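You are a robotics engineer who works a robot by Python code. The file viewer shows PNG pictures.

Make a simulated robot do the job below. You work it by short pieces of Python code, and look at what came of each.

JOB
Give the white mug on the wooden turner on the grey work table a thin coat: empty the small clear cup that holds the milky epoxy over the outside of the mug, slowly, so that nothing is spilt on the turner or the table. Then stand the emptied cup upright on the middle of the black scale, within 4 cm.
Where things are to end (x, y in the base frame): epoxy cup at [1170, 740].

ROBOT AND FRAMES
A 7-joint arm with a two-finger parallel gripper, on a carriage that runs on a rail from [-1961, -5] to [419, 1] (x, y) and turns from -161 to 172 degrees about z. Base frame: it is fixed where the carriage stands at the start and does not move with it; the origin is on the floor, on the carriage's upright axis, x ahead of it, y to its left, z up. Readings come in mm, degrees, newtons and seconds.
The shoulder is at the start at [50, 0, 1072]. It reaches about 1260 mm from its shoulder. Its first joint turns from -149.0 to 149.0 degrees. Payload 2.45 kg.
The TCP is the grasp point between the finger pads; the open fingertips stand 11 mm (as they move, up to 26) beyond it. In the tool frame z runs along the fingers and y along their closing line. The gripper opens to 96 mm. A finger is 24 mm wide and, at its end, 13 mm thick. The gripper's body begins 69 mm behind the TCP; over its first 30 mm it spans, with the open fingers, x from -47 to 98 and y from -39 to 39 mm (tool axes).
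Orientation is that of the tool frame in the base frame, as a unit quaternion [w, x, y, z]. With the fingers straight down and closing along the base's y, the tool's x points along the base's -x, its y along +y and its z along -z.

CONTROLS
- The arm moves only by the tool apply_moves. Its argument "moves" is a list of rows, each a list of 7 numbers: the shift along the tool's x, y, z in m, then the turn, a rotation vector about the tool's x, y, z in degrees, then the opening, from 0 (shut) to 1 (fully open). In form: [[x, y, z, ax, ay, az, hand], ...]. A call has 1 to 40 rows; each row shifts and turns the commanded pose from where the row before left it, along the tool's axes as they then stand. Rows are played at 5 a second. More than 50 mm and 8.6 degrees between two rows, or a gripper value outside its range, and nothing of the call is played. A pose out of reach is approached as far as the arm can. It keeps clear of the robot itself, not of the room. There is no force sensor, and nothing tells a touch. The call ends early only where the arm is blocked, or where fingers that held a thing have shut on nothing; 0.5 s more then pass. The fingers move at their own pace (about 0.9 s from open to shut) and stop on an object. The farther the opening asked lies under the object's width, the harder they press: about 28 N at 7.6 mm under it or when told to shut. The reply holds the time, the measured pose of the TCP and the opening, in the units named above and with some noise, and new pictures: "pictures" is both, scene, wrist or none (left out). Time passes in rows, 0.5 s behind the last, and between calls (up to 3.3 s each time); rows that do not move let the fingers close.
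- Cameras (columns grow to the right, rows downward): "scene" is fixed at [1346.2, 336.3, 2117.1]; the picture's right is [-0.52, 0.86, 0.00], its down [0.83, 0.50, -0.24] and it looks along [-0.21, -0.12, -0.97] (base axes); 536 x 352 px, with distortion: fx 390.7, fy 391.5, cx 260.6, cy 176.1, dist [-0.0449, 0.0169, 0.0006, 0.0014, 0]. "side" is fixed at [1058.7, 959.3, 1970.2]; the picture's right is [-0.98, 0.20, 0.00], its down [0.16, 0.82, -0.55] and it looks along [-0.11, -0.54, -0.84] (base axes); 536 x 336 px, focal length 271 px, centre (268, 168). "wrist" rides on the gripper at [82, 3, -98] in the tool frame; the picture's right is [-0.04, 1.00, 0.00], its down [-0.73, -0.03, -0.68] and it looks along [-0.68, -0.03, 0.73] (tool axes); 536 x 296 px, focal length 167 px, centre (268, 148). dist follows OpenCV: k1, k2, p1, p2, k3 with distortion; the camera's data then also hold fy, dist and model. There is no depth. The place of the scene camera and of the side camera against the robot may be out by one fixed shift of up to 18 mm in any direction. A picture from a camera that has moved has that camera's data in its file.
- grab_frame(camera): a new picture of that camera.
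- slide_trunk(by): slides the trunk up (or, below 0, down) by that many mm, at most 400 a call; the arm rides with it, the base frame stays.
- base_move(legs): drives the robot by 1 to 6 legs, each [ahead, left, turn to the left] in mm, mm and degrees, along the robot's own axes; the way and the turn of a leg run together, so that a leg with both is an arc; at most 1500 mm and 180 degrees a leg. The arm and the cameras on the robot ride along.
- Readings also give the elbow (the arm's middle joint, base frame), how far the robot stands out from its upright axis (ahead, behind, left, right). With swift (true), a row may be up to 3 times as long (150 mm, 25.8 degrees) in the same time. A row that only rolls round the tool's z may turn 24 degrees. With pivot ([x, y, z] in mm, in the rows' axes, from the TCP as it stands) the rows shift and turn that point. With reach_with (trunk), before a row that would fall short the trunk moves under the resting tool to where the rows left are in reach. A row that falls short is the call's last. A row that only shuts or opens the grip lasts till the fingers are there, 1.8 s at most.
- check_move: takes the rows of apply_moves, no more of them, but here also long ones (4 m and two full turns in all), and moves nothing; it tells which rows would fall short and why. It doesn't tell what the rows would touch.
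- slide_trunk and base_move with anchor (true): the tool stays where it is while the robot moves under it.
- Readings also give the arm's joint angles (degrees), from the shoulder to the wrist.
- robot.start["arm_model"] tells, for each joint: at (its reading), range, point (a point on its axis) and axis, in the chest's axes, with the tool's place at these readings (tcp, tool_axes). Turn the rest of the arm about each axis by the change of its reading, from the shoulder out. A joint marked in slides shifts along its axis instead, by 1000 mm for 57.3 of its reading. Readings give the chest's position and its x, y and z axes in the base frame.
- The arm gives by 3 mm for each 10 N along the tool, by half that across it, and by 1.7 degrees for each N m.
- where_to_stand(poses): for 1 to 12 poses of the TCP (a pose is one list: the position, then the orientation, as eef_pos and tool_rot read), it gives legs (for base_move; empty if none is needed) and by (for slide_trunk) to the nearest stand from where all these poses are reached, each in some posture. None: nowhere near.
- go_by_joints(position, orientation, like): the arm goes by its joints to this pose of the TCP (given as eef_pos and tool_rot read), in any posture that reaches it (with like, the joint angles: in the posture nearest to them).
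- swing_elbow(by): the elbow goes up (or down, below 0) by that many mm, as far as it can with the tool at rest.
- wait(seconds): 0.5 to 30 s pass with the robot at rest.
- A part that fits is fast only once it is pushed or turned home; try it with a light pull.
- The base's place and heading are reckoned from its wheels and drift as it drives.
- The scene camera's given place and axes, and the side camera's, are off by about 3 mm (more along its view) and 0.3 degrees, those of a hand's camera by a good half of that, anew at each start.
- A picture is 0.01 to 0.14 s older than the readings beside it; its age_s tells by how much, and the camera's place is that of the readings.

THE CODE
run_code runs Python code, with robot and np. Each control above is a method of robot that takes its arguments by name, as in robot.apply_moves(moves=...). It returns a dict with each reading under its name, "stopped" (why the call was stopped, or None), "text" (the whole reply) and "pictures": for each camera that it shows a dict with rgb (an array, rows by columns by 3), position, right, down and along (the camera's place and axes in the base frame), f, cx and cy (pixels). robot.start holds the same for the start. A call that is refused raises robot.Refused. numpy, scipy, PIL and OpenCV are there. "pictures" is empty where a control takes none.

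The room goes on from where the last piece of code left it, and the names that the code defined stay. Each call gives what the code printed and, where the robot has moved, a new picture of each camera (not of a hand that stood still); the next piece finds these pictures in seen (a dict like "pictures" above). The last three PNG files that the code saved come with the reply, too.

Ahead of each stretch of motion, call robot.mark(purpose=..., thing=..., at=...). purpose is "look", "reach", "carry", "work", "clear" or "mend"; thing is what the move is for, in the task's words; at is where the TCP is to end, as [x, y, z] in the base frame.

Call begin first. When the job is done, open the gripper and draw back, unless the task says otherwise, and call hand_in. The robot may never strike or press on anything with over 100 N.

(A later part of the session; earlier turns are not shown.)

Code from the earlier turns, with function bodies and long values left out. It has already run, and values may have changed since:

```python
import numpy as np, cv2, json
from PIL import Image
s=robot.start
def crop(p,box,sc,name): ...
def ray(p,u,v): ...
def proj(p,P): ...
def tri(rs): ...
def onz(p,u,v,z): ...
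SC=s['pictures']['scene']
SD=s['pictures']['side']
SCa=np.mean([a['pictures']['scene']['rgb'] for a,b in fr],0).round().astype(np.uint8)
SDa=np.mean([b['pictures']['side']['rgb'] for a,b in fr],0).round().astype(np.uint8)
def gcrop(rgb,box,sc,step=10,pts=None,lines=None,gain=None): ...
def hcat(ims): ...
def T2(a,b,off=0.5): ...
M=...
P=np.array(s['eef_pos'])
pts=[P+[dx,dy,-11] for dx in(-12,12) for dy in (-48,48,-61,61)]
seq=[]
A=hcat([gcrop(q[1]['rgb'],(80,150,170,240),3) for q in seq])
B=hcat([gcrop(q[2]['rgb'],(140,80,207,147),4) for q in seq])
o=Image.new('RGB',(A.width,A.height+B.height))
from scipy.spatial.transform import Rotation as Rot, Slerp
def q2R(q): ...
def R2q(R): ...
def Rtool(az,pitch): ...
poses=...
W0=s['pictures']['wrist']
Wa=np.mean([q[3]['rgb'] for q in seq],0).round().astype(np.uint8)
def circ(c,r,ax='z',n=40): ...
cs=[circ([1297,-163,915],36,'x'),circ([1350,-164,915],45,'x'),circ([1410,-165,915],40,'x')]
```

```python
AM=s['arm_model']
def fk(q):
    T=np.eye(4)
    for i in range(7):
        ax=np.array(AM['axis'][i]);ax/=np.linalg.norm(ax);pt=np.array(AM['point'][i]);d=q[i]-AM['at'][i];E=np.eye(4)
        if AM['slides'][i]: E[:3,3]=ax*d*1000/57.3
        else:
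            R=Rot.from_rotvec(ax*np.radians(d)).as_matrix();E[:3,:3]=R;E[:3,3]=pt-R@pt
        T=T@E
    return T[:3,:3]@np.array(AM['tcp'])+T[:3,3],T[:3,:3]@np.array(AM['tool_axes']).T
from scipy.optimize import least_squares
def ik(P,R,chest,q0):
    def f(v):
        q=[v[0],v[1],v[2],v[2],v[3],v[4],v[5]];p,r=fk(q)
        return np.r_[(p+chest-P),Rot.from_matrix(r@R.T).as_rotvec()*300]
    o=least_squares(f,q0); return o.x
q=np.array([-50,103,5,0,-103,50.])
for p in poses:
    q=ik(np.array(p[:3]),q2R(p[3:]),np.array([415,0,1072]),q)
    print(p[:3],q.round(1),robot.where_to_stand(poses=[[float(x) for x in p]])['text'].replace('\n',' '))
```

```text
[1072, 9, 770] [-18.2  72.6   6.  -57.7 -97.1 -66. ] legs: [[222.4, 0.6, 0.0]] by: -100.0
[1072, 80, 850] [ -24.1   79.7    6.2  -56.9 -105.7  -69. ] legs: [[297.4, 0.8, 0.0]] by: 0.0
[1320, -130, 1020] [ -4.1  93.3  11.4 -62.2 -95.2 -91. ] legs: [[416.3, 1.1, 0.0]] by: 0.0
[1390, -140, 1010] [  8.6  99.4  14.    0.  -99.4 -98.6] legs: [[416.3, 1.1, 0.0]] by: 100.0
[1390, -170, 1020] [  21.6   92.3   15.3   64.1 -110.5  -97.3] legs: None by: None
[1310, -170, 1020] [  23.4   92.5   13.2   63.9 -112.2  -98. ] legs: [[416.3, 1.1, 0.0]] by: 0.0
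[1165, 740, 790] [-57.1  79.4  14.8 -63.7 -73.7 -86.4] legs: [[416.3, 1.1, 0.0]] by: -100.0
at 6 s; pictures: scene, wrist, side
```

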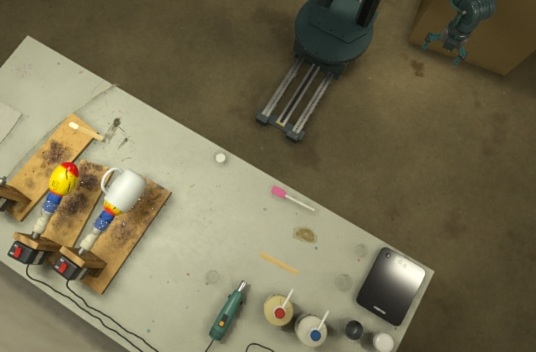

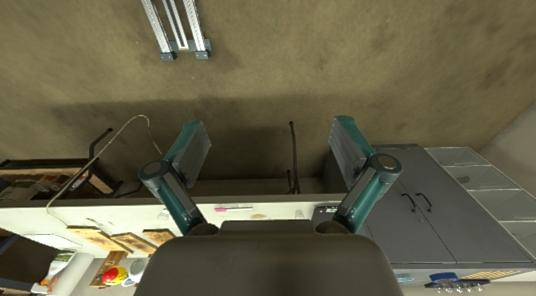

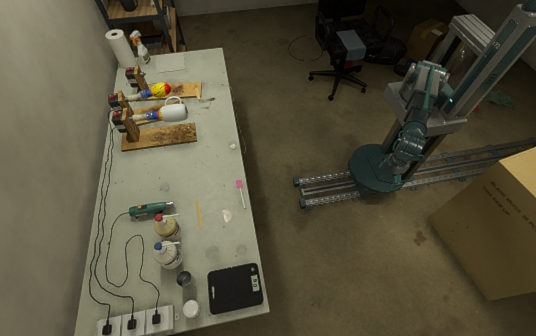

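```python
last=None
def pose(r): return np.array(r['eef_pos'],float),q2R(r['tool_rot'])
def rows_from(P0,R0,path):
    rows=[];P,R=P0,R0
    for Pn,Rn,g in path:
        d=R.T@(Pn-P)/1000; w=np.degrees(Rot.from_matrix(R.T@Rn).as_rotvec())
        rows.append([float(x) for x in (*d,*w,g)]);P,R=Pn,Rn
    return rows
def ease(n):
    t=np.arange(1,n+1)/n; return t*t*(3-2*t)
def seg(P0,R0,g0,P1,R1,g1,n,ctrl=None,lin=False):
    sl=Slerp([0,1],Rot.from_matrix([R0,R1]));out=[]
    pts=[np.array(P0,float)]+[np.array(c,float) for c in (ctrl or [])]+[np.array(P1,float)]
    for t in (np.arange(1,n+1)/n if lin else ease(n)):
        b=pts
        while len(b)>1: b=[b[i]*(1-t)+b[i+1]*t for i in range(len(b)-1)]
        out.append((b[0],sl(min(t,1)).as_matrix(),g0+(g1-g0)*t))
    return out
def show(r):
    print({k:r.get(k) for k in('stopped','clock','eef_pos','tool_rot','grip_width','joint angles','chest position','robot x, y, heading')})
def gavg(cam,n=6):
    ps=[robot.grab_frame(camera=cam)['pictures'][cam] for i in range(n)]
    p=dict(ps[-1]);p['rgb']=np.mean([x['rgb'] for x in ps],0).round().astype(np.uint8)
    for k in('position','right','down','along'):p[k]=np.mean([x[k] for x in ps],0)
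    return p
robot.mark(purpose='reach',thing='small clear cup with the milky epoxy',at=[865,482,1000])
last=robot.base_move(legs=[[414,0,0]]);show(last)
W1=gavg('wrist');S1=gavg('scene');D1=gavg('side');r1=last
P0,R0=pose(last)
Rg=Rtool(-80,30)
Ppre=np.array([1072,0,770])-Rg[:,2]*80+[0,0,15]
path=seg(P0,R0,1,Ppre,Rg,0.8,20,ctrl=[Ppre-Rg[:,2]*150])
rows=rows_from(P0,R0,path);A=np.array(rows)
print(Ppre,np.linalg.norm(A[:,:3],axis=1).max(),np.linalg.norm(A[:,3:6],axis=1).max())
print(robot.check_move(moves=rows)['text'])
```

```text
{'stopped': None, 'clock': 8.6, 'eef_pos': [856.5, 482.8, 1000.2], 'tool_rot': [0.0, -0.001, 1.0, 0.001], 'grip_width': 96.1, 'joint angles': [-50.2, 103.0, 5.8, 4.7, 0.0, -103.0, 50.2], 'chest position': [405.6, 0.9, 1072.5], 'robot x, y, heading': [405.5, 1.3, 0.1]}
[1059.96930135   68.22948256  825.        ] 0.040099301714404234 8.39515046583934
every row is in reach
at 9 s; pictures: scene, wrist, side
```

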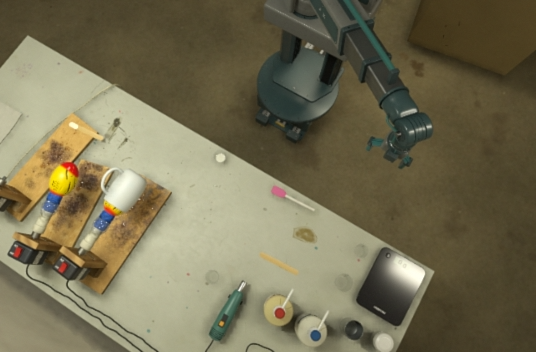

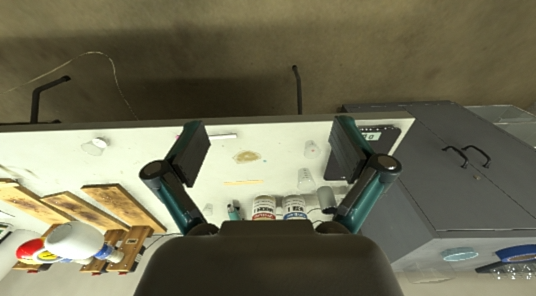

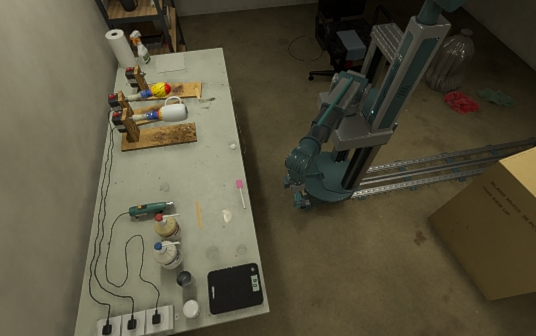

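```python
cs=[circ([1072,-1,742],16),circ([1072,-1,782],22)]
cm=[circ([1297,-163,915],36,'x'),circ([1350,-164,915],45,'x'),circ([1410,-165,915],40,'x')]
hcat([gcrop(W1['rgb'],(72,125,120,170),16,5,lines=[proj(W1,c)-.5 for c in cs]),gcrop(W1['rgb'],(30,200,140,290),8,10,lines=[proj(W1,c)-.5 for c in cm])]).save('a.png')
gcrop(W1['rgb'],(290,105,430,200),9,10,pts=proj(W1,[[1031,850,736],[1133.8,604,739]])-.5).save('b.png')
```

```text
at 9 s; pictures: a.png, b.png
```

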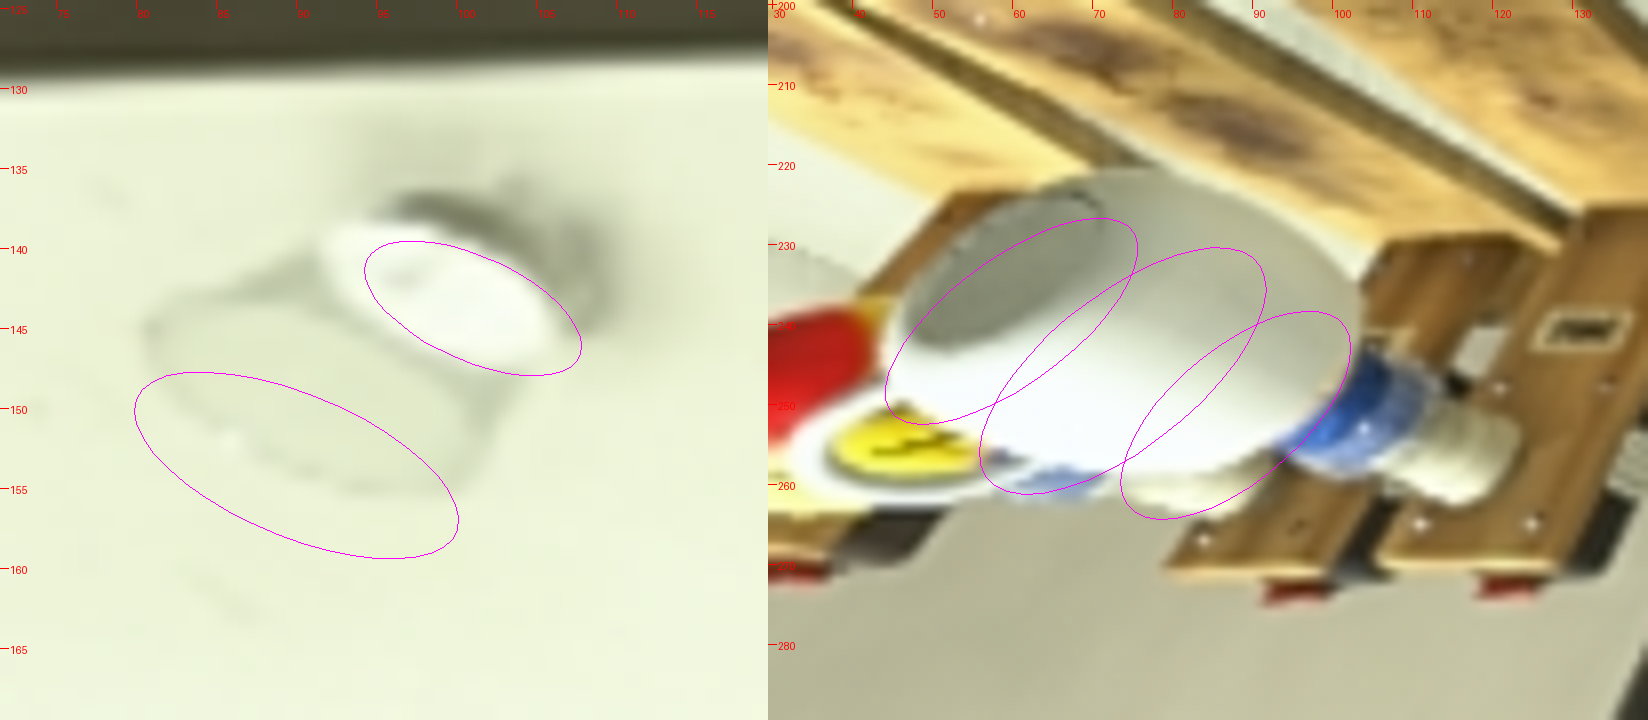

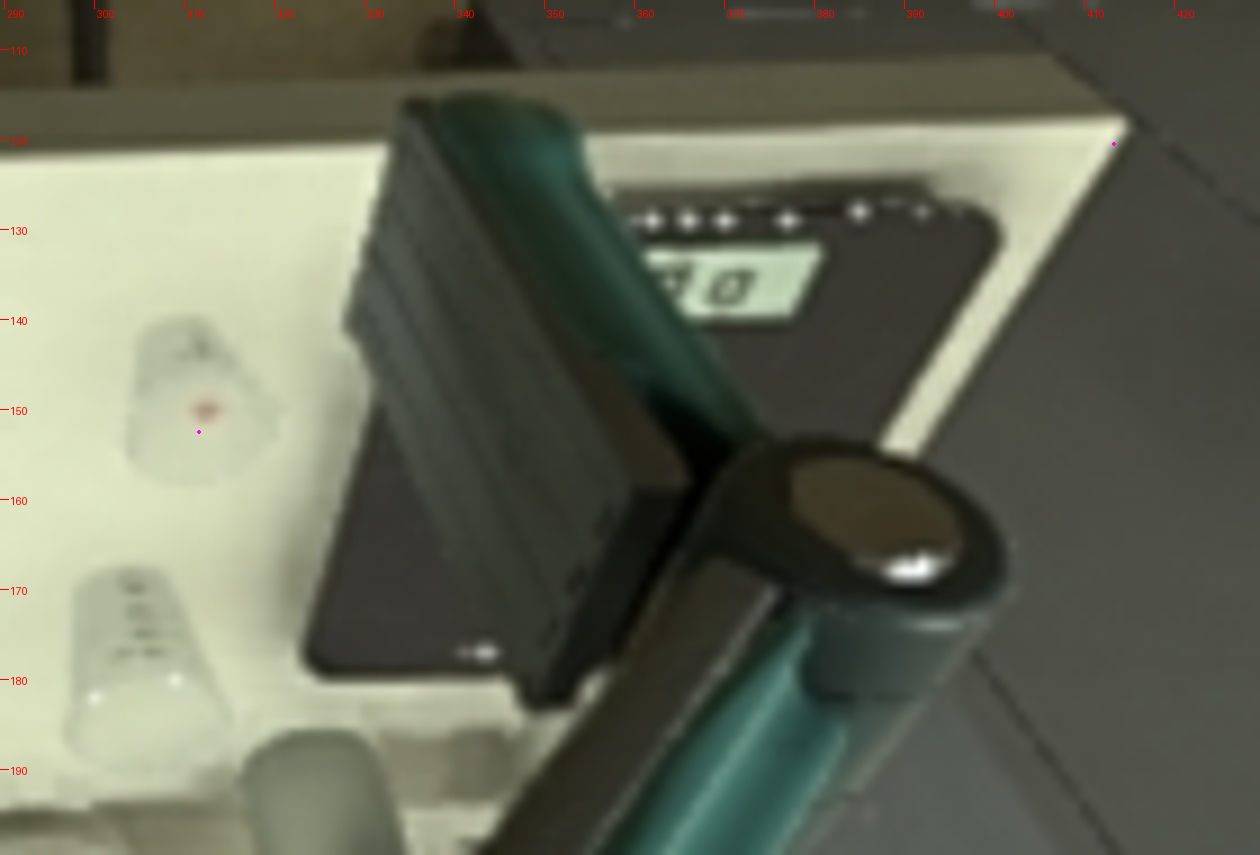

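```python
Ppre=np.array([1069,0,762])-Rg[:,2]*70+[0,0,15]
path=seg(P0,R0,1,Ppre,Rg,0.8,20,ctrl=[Ppre-Rg[:,2]*150])
robot.mark(purpose='reach',thing='small clear cup with the milky epoxy',at=Ppre.tolist())
last=robot.apply_moves(moves=rows_from(P0,R0,path));show(last);print(Ppre,R2q(Rg))
W2=gavg('wrist');S2=gavg('scene');D2=gavg('side');r2=last
cs=[circ([1069,0,732],16),circ([1069,0,771],22)]
gcrop(W2['rgb'],(0,0,536,296),3,50,lines=[proj(W2,c)-.5 for c in cs]).save('a.png')
c=proj(W2,[1069,0,750])[0].astype(int)
gcrop(W2['rgb'],(c[0]-45,c[1]-45,c[0]+45,c[1]+40),12,5,gain=2).save('b.png')
```

```text
{'stopped': None, 'clock': 13.0, 'eef_pos': [1059.7, 58.2, 811.3], 'tool_rot': [0.322, 0.663, -0.556, 0.385], 'grip_width': 77.8, 'joint angles': [-23.0, 76.2, 5.6, 4.6, -57.9, -94.1, -71.5], 'chest position': [407.0, 0.9, 1071.6], 'robot x, y, heading': [407.0, 3.3, 0.2]}
[1058.47313868   59.70079724  812.        ] [np.float64(0.3213938048432697), np.float64(0.6634139481689383), np.float64(-0.5566703992264194), np.float64(0.38302222155948906)]
at 13 s; pictures: scene, wrist, side, a.png, b.png
```

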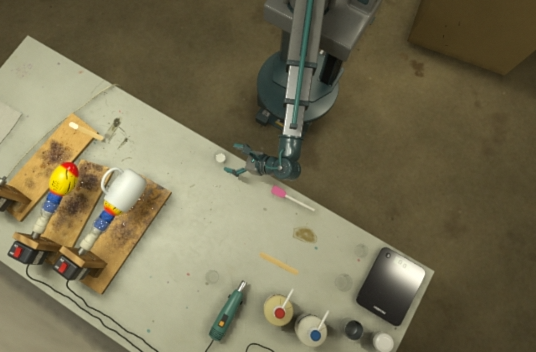

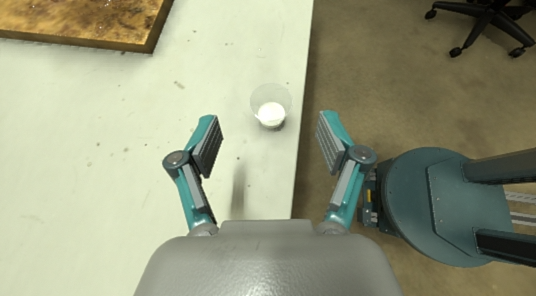

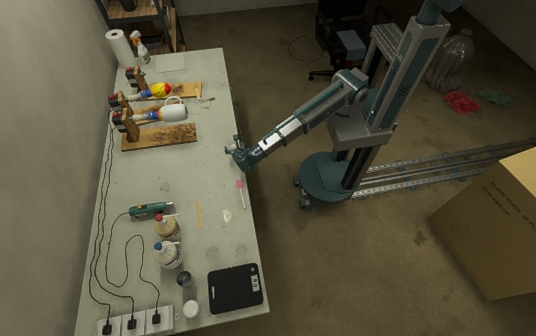

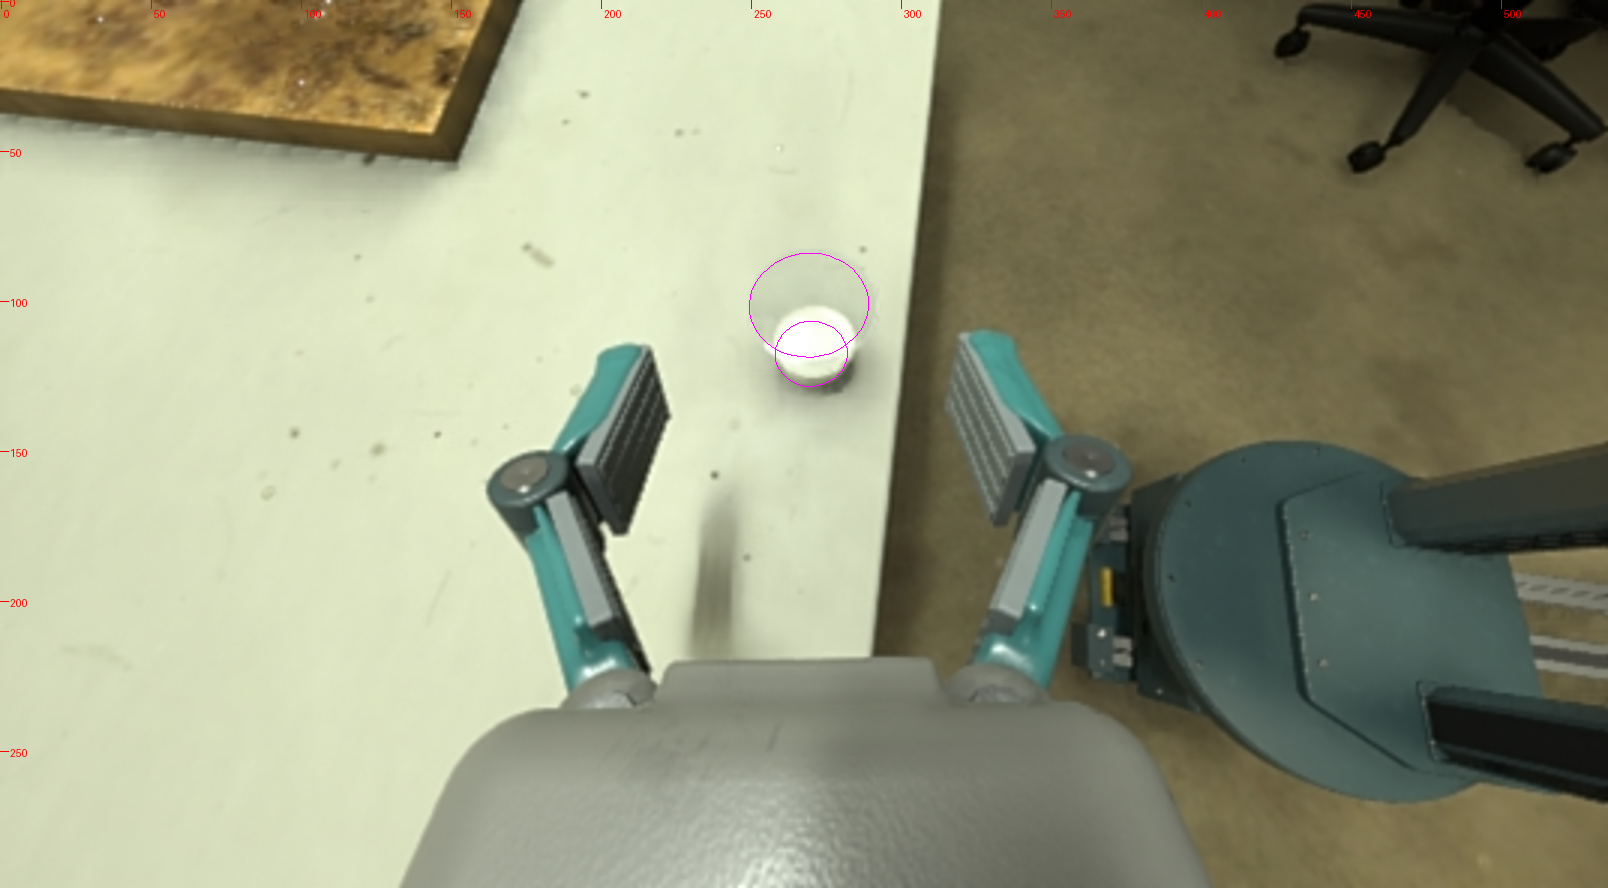

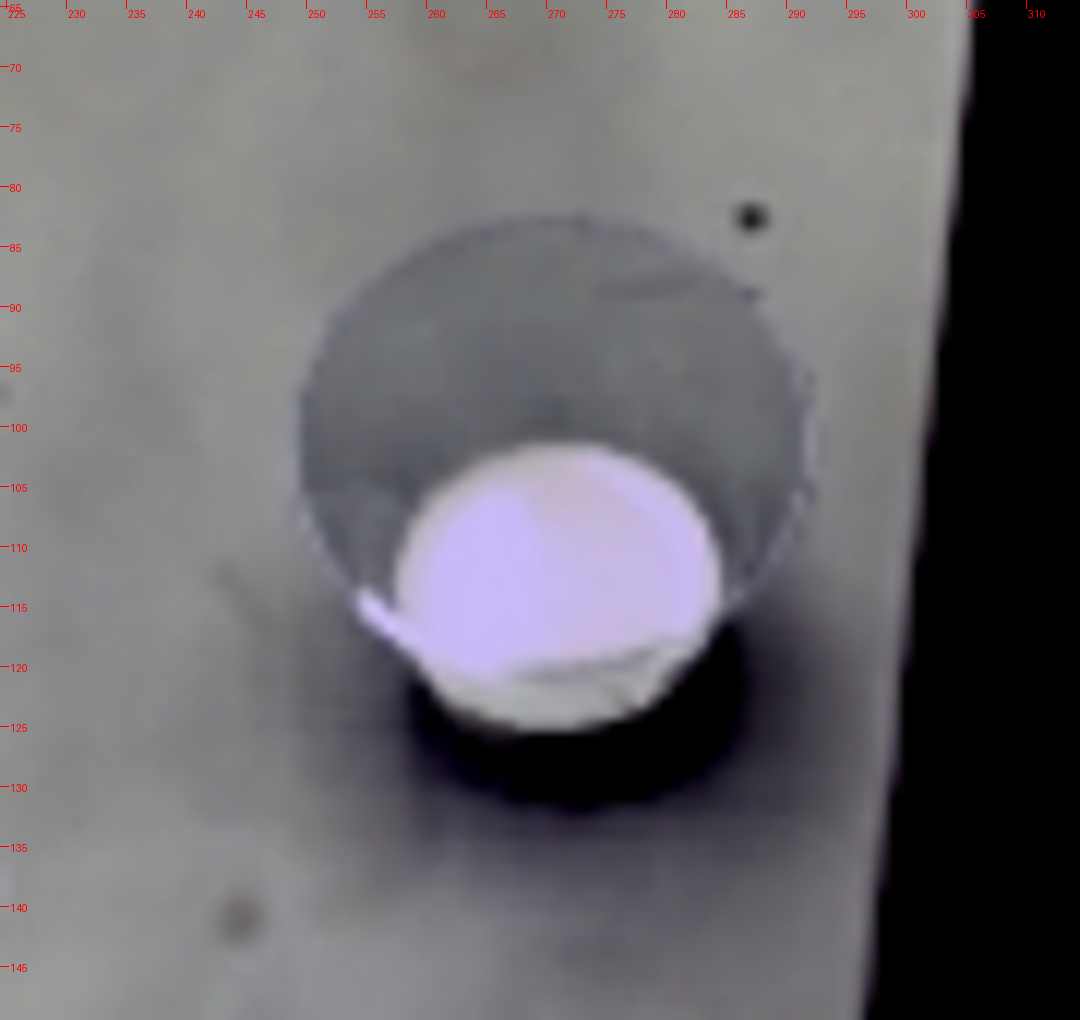

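```python
def TT(*obs): return tri([ray(p,u+.5,v+.5) for p,u,v in obs])
print('rim',TT((W2,270.7,101.4),(W1,91.3,149)))
print('liq',TT((W2,271,113),(W1,98.5,142.7)))
print('rim w0',TT((W2,270.7,101.4),(W0,162.5,217.8)))
print('dot',TT((W2,287,82.5),(SC,209.5,147.7)),TT((W2,237.8,157.8),(SC,229.5,173.7)))
hcat([gcrop(W1['rgb'],(70,170,135,205),12,5),gcrop(W2['rgb'],(120,25,180,65),12,5)]).save('a.png')
P,R=pose(r2)
pts=[P+R@[dx,dy,dz] for dx in(-12,12) for dy in (-39,39) for dz in (17,-20)]
hcat([gcrop(S2['rgb'],(205,130,275,190),12,5,pts=proj(S2,pts)-.5),gcrop(D2['rgb'],(210,125,260,175),15,5,pts=proj(D2,pts)-.5)]).save('b.png')
gcrop(W2['rgb'],(155,95,385,190),7,10,pts=proj(W2,pts)-.5).save('c.png')
```

```text
rim (array([1066.3,   -1.1,  770. ]), [1.4, 1.4])
liq (array([ 1.0663e+03, -8.0000e-01,  7.4430e+02]), [1.4, 1.4])
rim w0 (array([1067. ,    1.2,  771.6]), [0.1, 0.1])
dot (array([1055.6,  -60.2,  726.7]), [2.7, 2.7]) (array([1103. ,   57.7,  720.5]), [0.4, 0.4])
at 13 s; pictures: a.png, b.png, c.png
```

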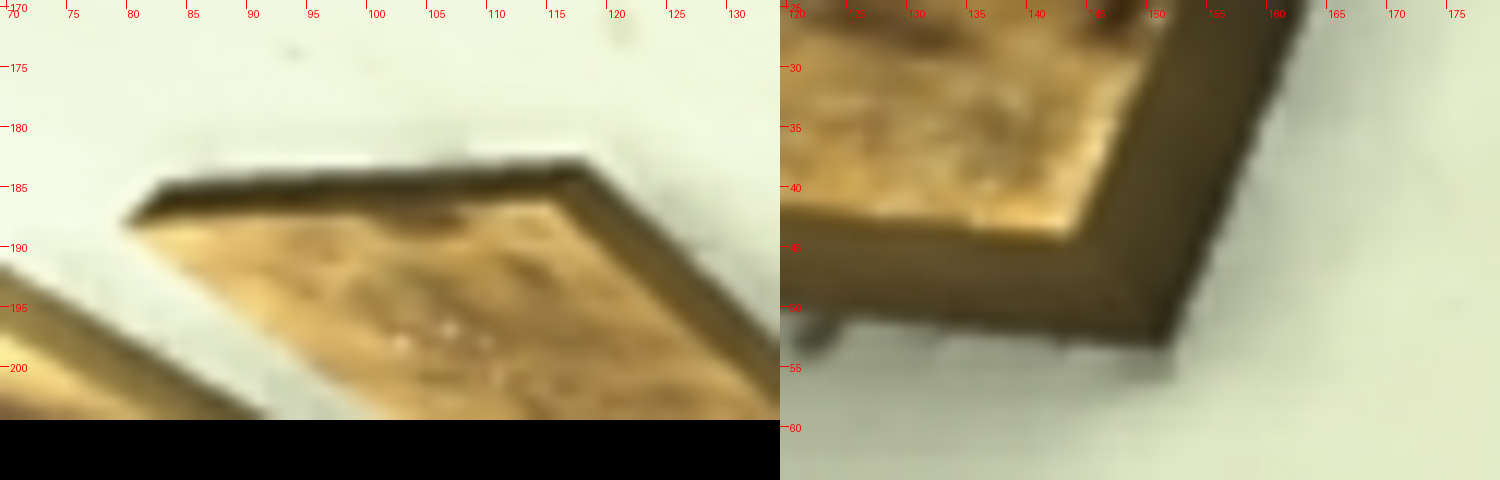

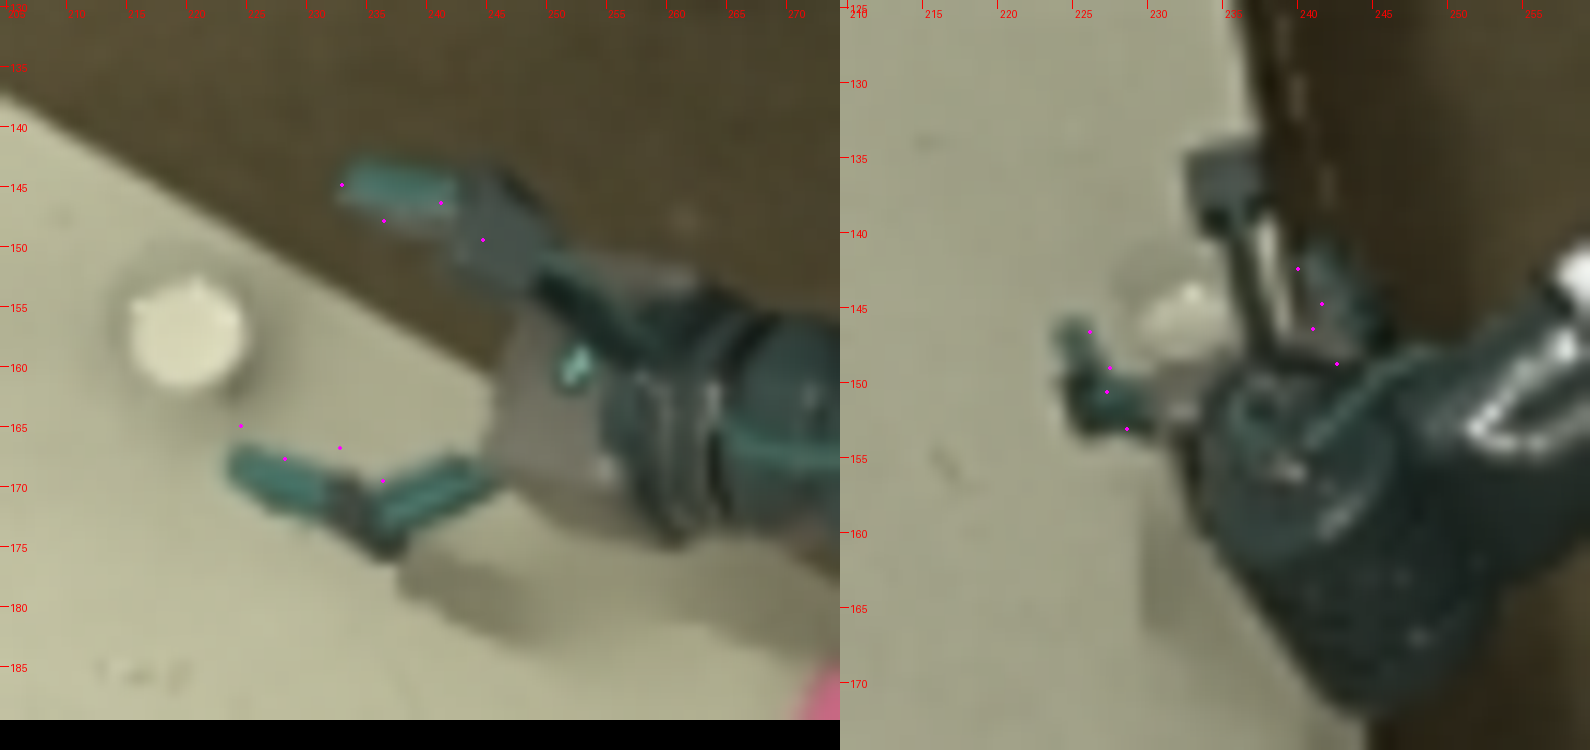

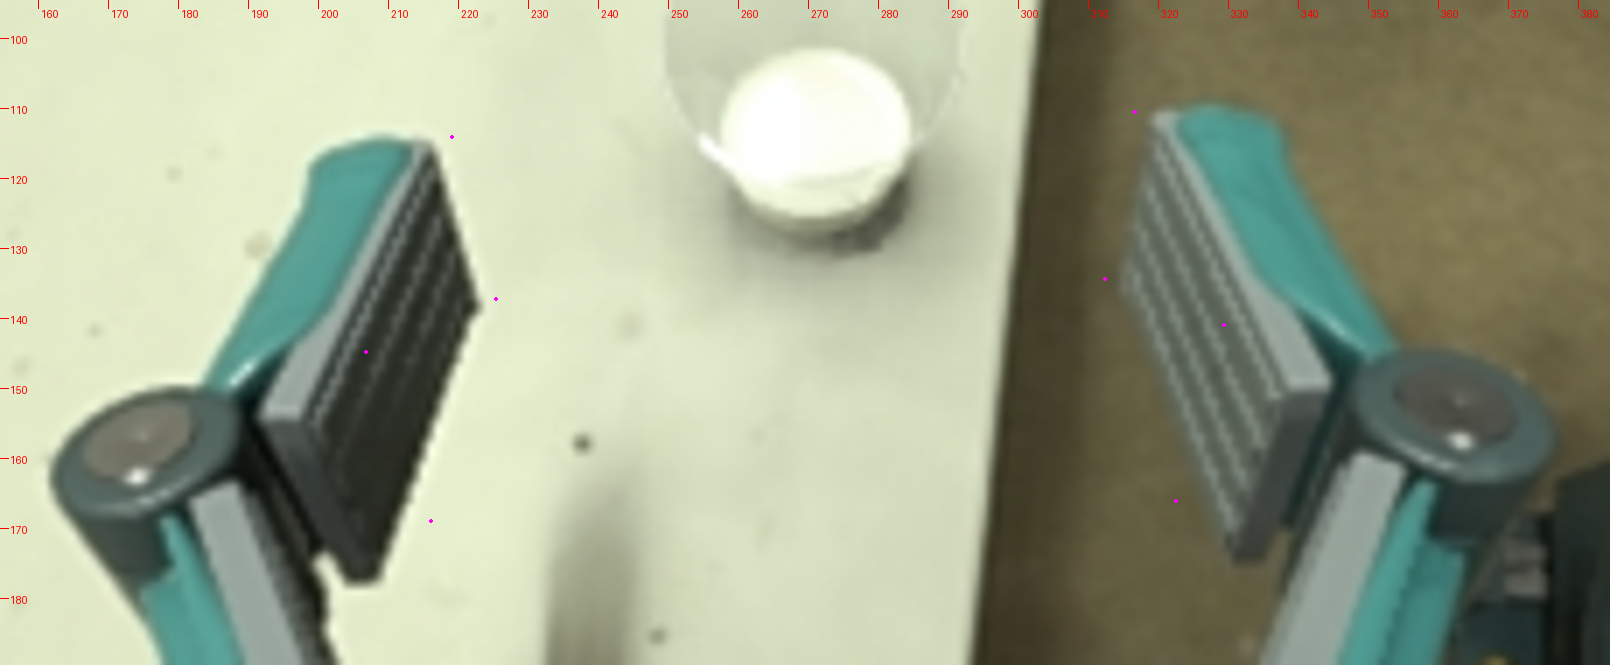

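```python
print('board top',TT((W2,143.8,44.3),(W1,115.3,186.3)),'bottom',TT((W2,151.8,53.3),(W1,118.3,182.5)))
print('smear',TT((W2,179,84.5),(W1,121.3,171.3)),'dot',TT((W2,194.3,31),(W1,93.8,174)))
def circfit(p,uv,z):
    Q=np.array([onz(p,u+.5,v+.5,z)[:2] for u,v in uv])
    o=least_squares(lambda v:np.linalg.norm(Q-v[:2],axis=1)-v[2],[*Q.mean(0),20]);return o.x.round(1),np.abs(o.fun).max().round(2)
rimuv=[(249.2,100),(292.4,100),(270,82),(254.3,114.5),(259,118.5),(267,120.8),(286,114.8),(255,87.2),(286,87.2)]
liquv=[(257.5,113),(284.5,112),(271,101.2),(270,125.4),(261,104.7),(281,104.5)]
for z in (768,771,774): print(z,circfit(W2,rimuv,z))
for z in (738,742,746): print(z,circfit(W2,liquv,z))
# pad corners in tool frame
P,R=pose(r2)
for a,b in [((216.3,115),(319,111)),((223,138.5),(314.3,135.5)),((197.3,154),(338,150.3)),((208.3,177.5),(330.5,174.8))]:
    out=[]
    for (u,v),yy in((a,-41),(b,41)):
        o,d=ray(W2,u+.5,v+.5);o=R.T@(o-P);d=R.T@d;out.append((o+d*(yy-o[1])/d[1]).round(1))
    print(out)
cs=[circ([1066.5,0,730],16.5),circ([1066.5,0,742],17.3),circ([1066.5,0,771],23.7)]
hcat([gcrop(W1['rgb'],(72,125,120,170),16,5,lines=[proj(W1,c)-.5 for c in cs]),gcrop(W2['rgb'],(240,75,300,140),12,5,lines=[proj(W2,c)-.5 for c in cs])]).save('a.png')
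```

```text
board top (array([1260.6,  -77.4,  755.3]), [1.0, 1.0]) bottom (array([1263.5,  -80.6,  736.8]), [1.0, 1.0])
smear (array([1205.9,  -33.9,  733.1]), [1.3, 1.3]) dot (array([1212.6, -135.1,  735.2]), [0.5, 0.5])
768 (array([1067.9,   -2.2,   25. ]), np.float64(0.9))
771 (array([ 1.0675e+03, -2.0000e-01,  2.4500e+01]), np.float64(0.84))
774 (array([1067.2,    1.7,   24.1]), np.float64(0.84))
738 (array([1067.9,   -3.4,   17.7]), np.float64(0.32))
742 (array([1067.6,   -1.1,   17.4]), np.float64(0.28))
746 (array([1067.1,    1.1,   17. ]), np.float64(0.31))
[array([ 11.9, -41. ,  15.9]), array([11.3, 41. , 17.3])]
[array([-12.4, -41. ,  15.8]), array([-13.6,  41. ,  17.4])]
[array([ 14.5, -41. , -30.8]), array([ 13.3,  41. , -29.9])]
[array([ -8.3, -41. , -30.6]), array([ -8.3,  41. , -30.9])]
at 13 s; pictures: a.png
```

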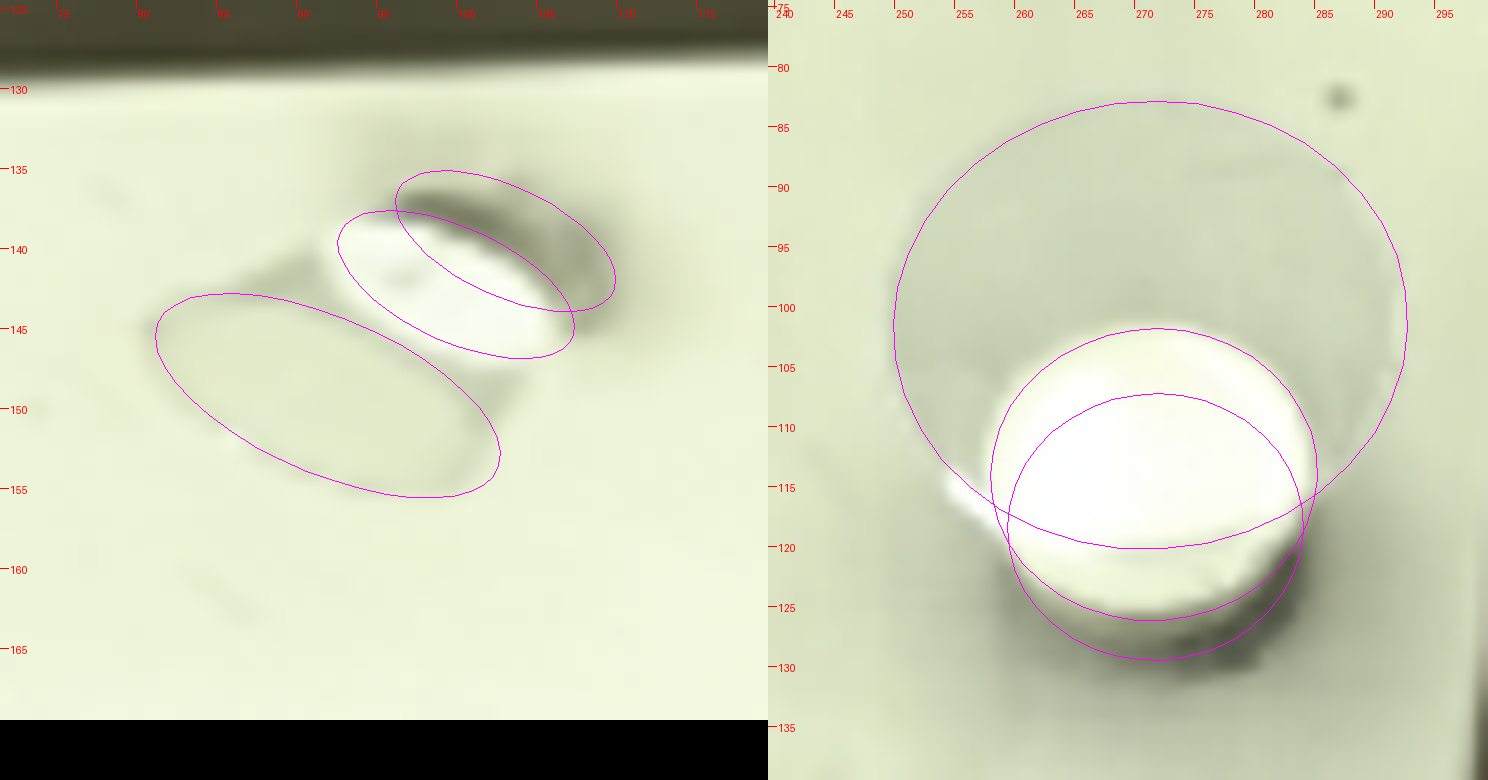

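```python
P0,R0=pose(last)
Pg=np.array([1067.3,0,760])-Rg[:,2]*6
path=seg(P0,R0,0.8,Pg,Rg,0.66,7)
robot.mark(purpose='reach',thing='small clear cup with the milky epoxy',at=Pg.tolist())
last=robot.apply_moves(moves=rows_from(P0,R0,path));show(last);print(Pg)
W3=gavg('wrist');r3=last
cs=[circ([1067.3,0,732],16.5),circ([1067.3,0,743],17.3),circ([1067.3,0,771],24)]
hcat([gcrop(W3['rgb'],(220,85,320,180),8,10,lines=[proj(W3,c)-.5 for c in cs]),gcrop(W3['rgb'],(220,85,320,180),8,10,gain=1.8)]).save('a.png')
```

```text
{'stopped': None, 'clock': 14.8, 'eef_pos': [1064.9, 5.9, 762.8], 'tool_rot': [0.321, 0.665, -0.556, 0.382], 'grip_width': 63.5, 'joint angles': [-18.1, 71.8, 5.6, 4.6, -58.9, -87.7, -70.4], 'chest position': [407.1, 0.9, 1071.6], 'robot x, y, heading': [407.0, 3.3, 0.3]}
[1066.3976976     5.11721119  763.        ]
at 15 s; pictures: scene, wrist, side, a.png
```

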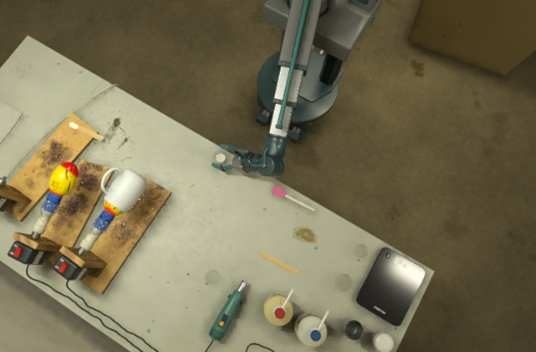

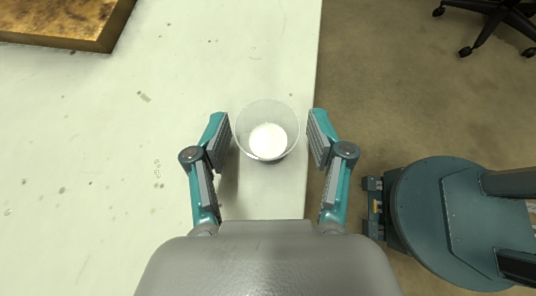

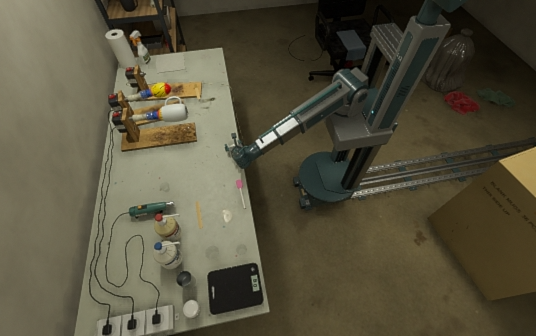

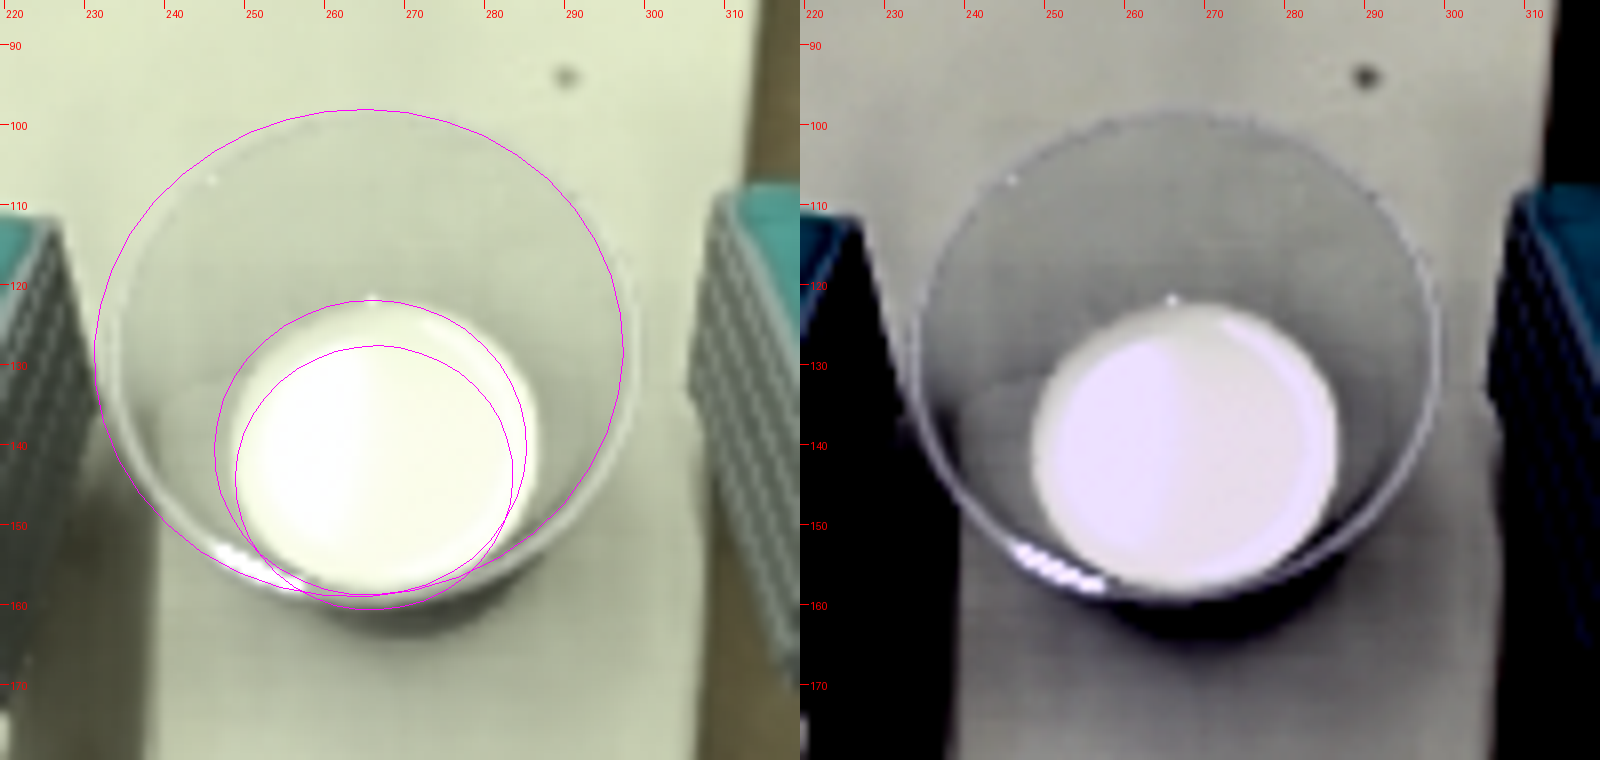

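```python
robot.mark(purpose='reach',thing='small clear cup with the milky epoxy',at=Pg.tolist())
G=0.44
last=robot.apply_moves(moves=[[0,-0.0005,0,0,0,0,0.56],[0,0,0,0,0,0,G],[0,0,0,0,0,0,G]]);show(last)
W4=gavg('wrist');r4=last
cs=[circ([1065.8,0.4,732],16.5),circ([1065.8,0.4,743],17.3),circ([1065.8,0.4,771],24)]
hcat([gcrop(W4['rgb'],(220,85,320,180),8,10,lines=[proj(W4,c)-.5 for c in cs]),gcrop(W4['rgb'],(220,85,320,180),8,10,gain=1.3)]).save('a.png')
```

```text
{'stopped': None, 'clock': 16.2, 'eef_pos': [1064.9, 5.8, 763.0], 'tool_rot': [0.321, 0.665, -0.556, 0.382], 'grip_width': 44.0, 'joint angles': [-18.1, 71.8, 5.6, 4.6, -58.9, -87.7, -70.4], 'chest position': [407.0, 0.9, 1071.6], 'robot x, y, heading': [407.0, 3.3, 0.2]}
at 16 s; pictures: scene, wrist, side, a.png
```

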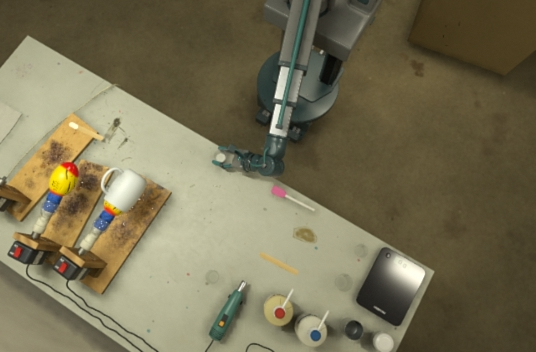

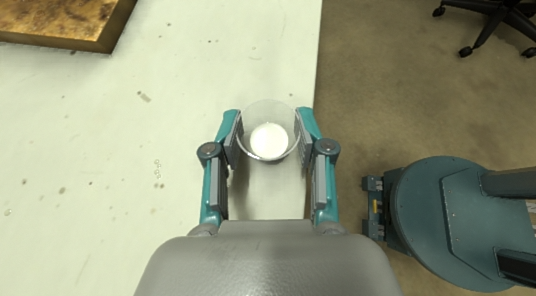

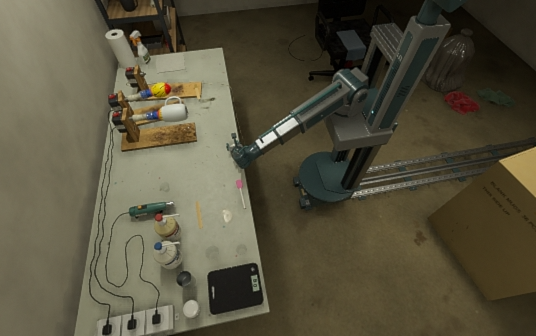

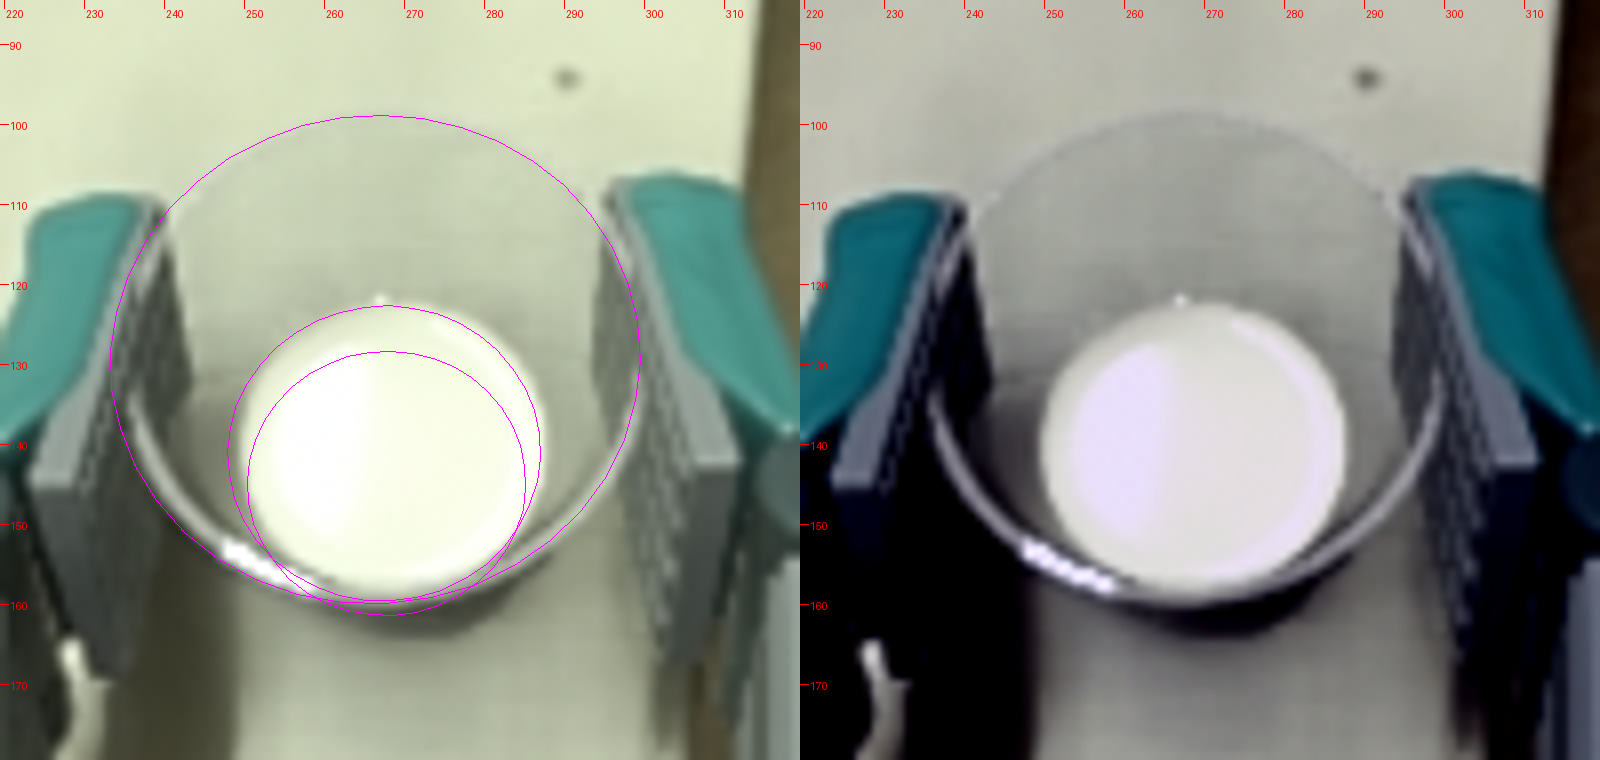

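```python
Pgr,Rgr=pose(r4)
up_t=Rgr.T@[0,0,1.]
rim_t=Rgr.T@(np.array([1065.3,0.4,771])-Pgr); bot_t=Rgr.T@(np.array([1065.3,0.4,732])-Pgr)
fw_t=np.cross(up_t,[0,1,0]);fw_t/=np.linalg.norm(fw_t)
lip_t=rim_t+23*fw_t
print(up_t,fw_t,rim_t,bot_t,lip_t)
P0,R0=pose(last)
P1=P0+[5,0,70]
robot.mark(purpose='carry',thing='small clear cup with the milky epoxy',at=[1320,-130,1020])
last=robot.apply_moves(moves=rows_from(P0,R0,seg(P0,R0,G,P1,R0,G,6)));show(last)
W5=gavg('wrist');r5=last
def cupcurves(r):
    P,R=pose(r);t=np.linspace(0,2*np.pi,40);sd=np.cross(fw_t,up_t)
    return [P+(c+rad*(np.outer(np.cos(t),fw_t)+np.outer(np.sin(t),sd)))@R.T for c,rad in((rim_t,24),(bot_t,16.5))]
hcat([gcrop(W5['rgb'],(220,85,320,180),8,10,lines=[proj(W5,c)-.5 for c in cupcurves(last)]),gcrop(W5['rgb'],(220,85,320,180),8,10,gain=1.3)]).save('a.png')
```

```text
[ 0.8647301   0.0021453  -0.50223227] [ 0.50223343 -0.          0.86473209] [9.62191606 0.57334029 0.64032206] [-24.10255777   0.48967357  20.22738067] [21.1732849   0.57334029 20.52916008]
{'stopped': None, 'clock': 17.8, 'eef_pos': [1072.2, 6.0, 834.4], 'tool_rot': [0.321, 0.665, -0.557, 0.38], 'grip_width': 44.0, 'joint angles': [-17.9, 78.1, 5.2, 4.3, -58.8, -90.8, -75.9], 'chest position': [407.0, 0.9, 1071.6], 'robot x, y, heading': [407.0, 3.3, 0.2]}
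at 18 s; pictures: scene, wrist, side, a.png
```

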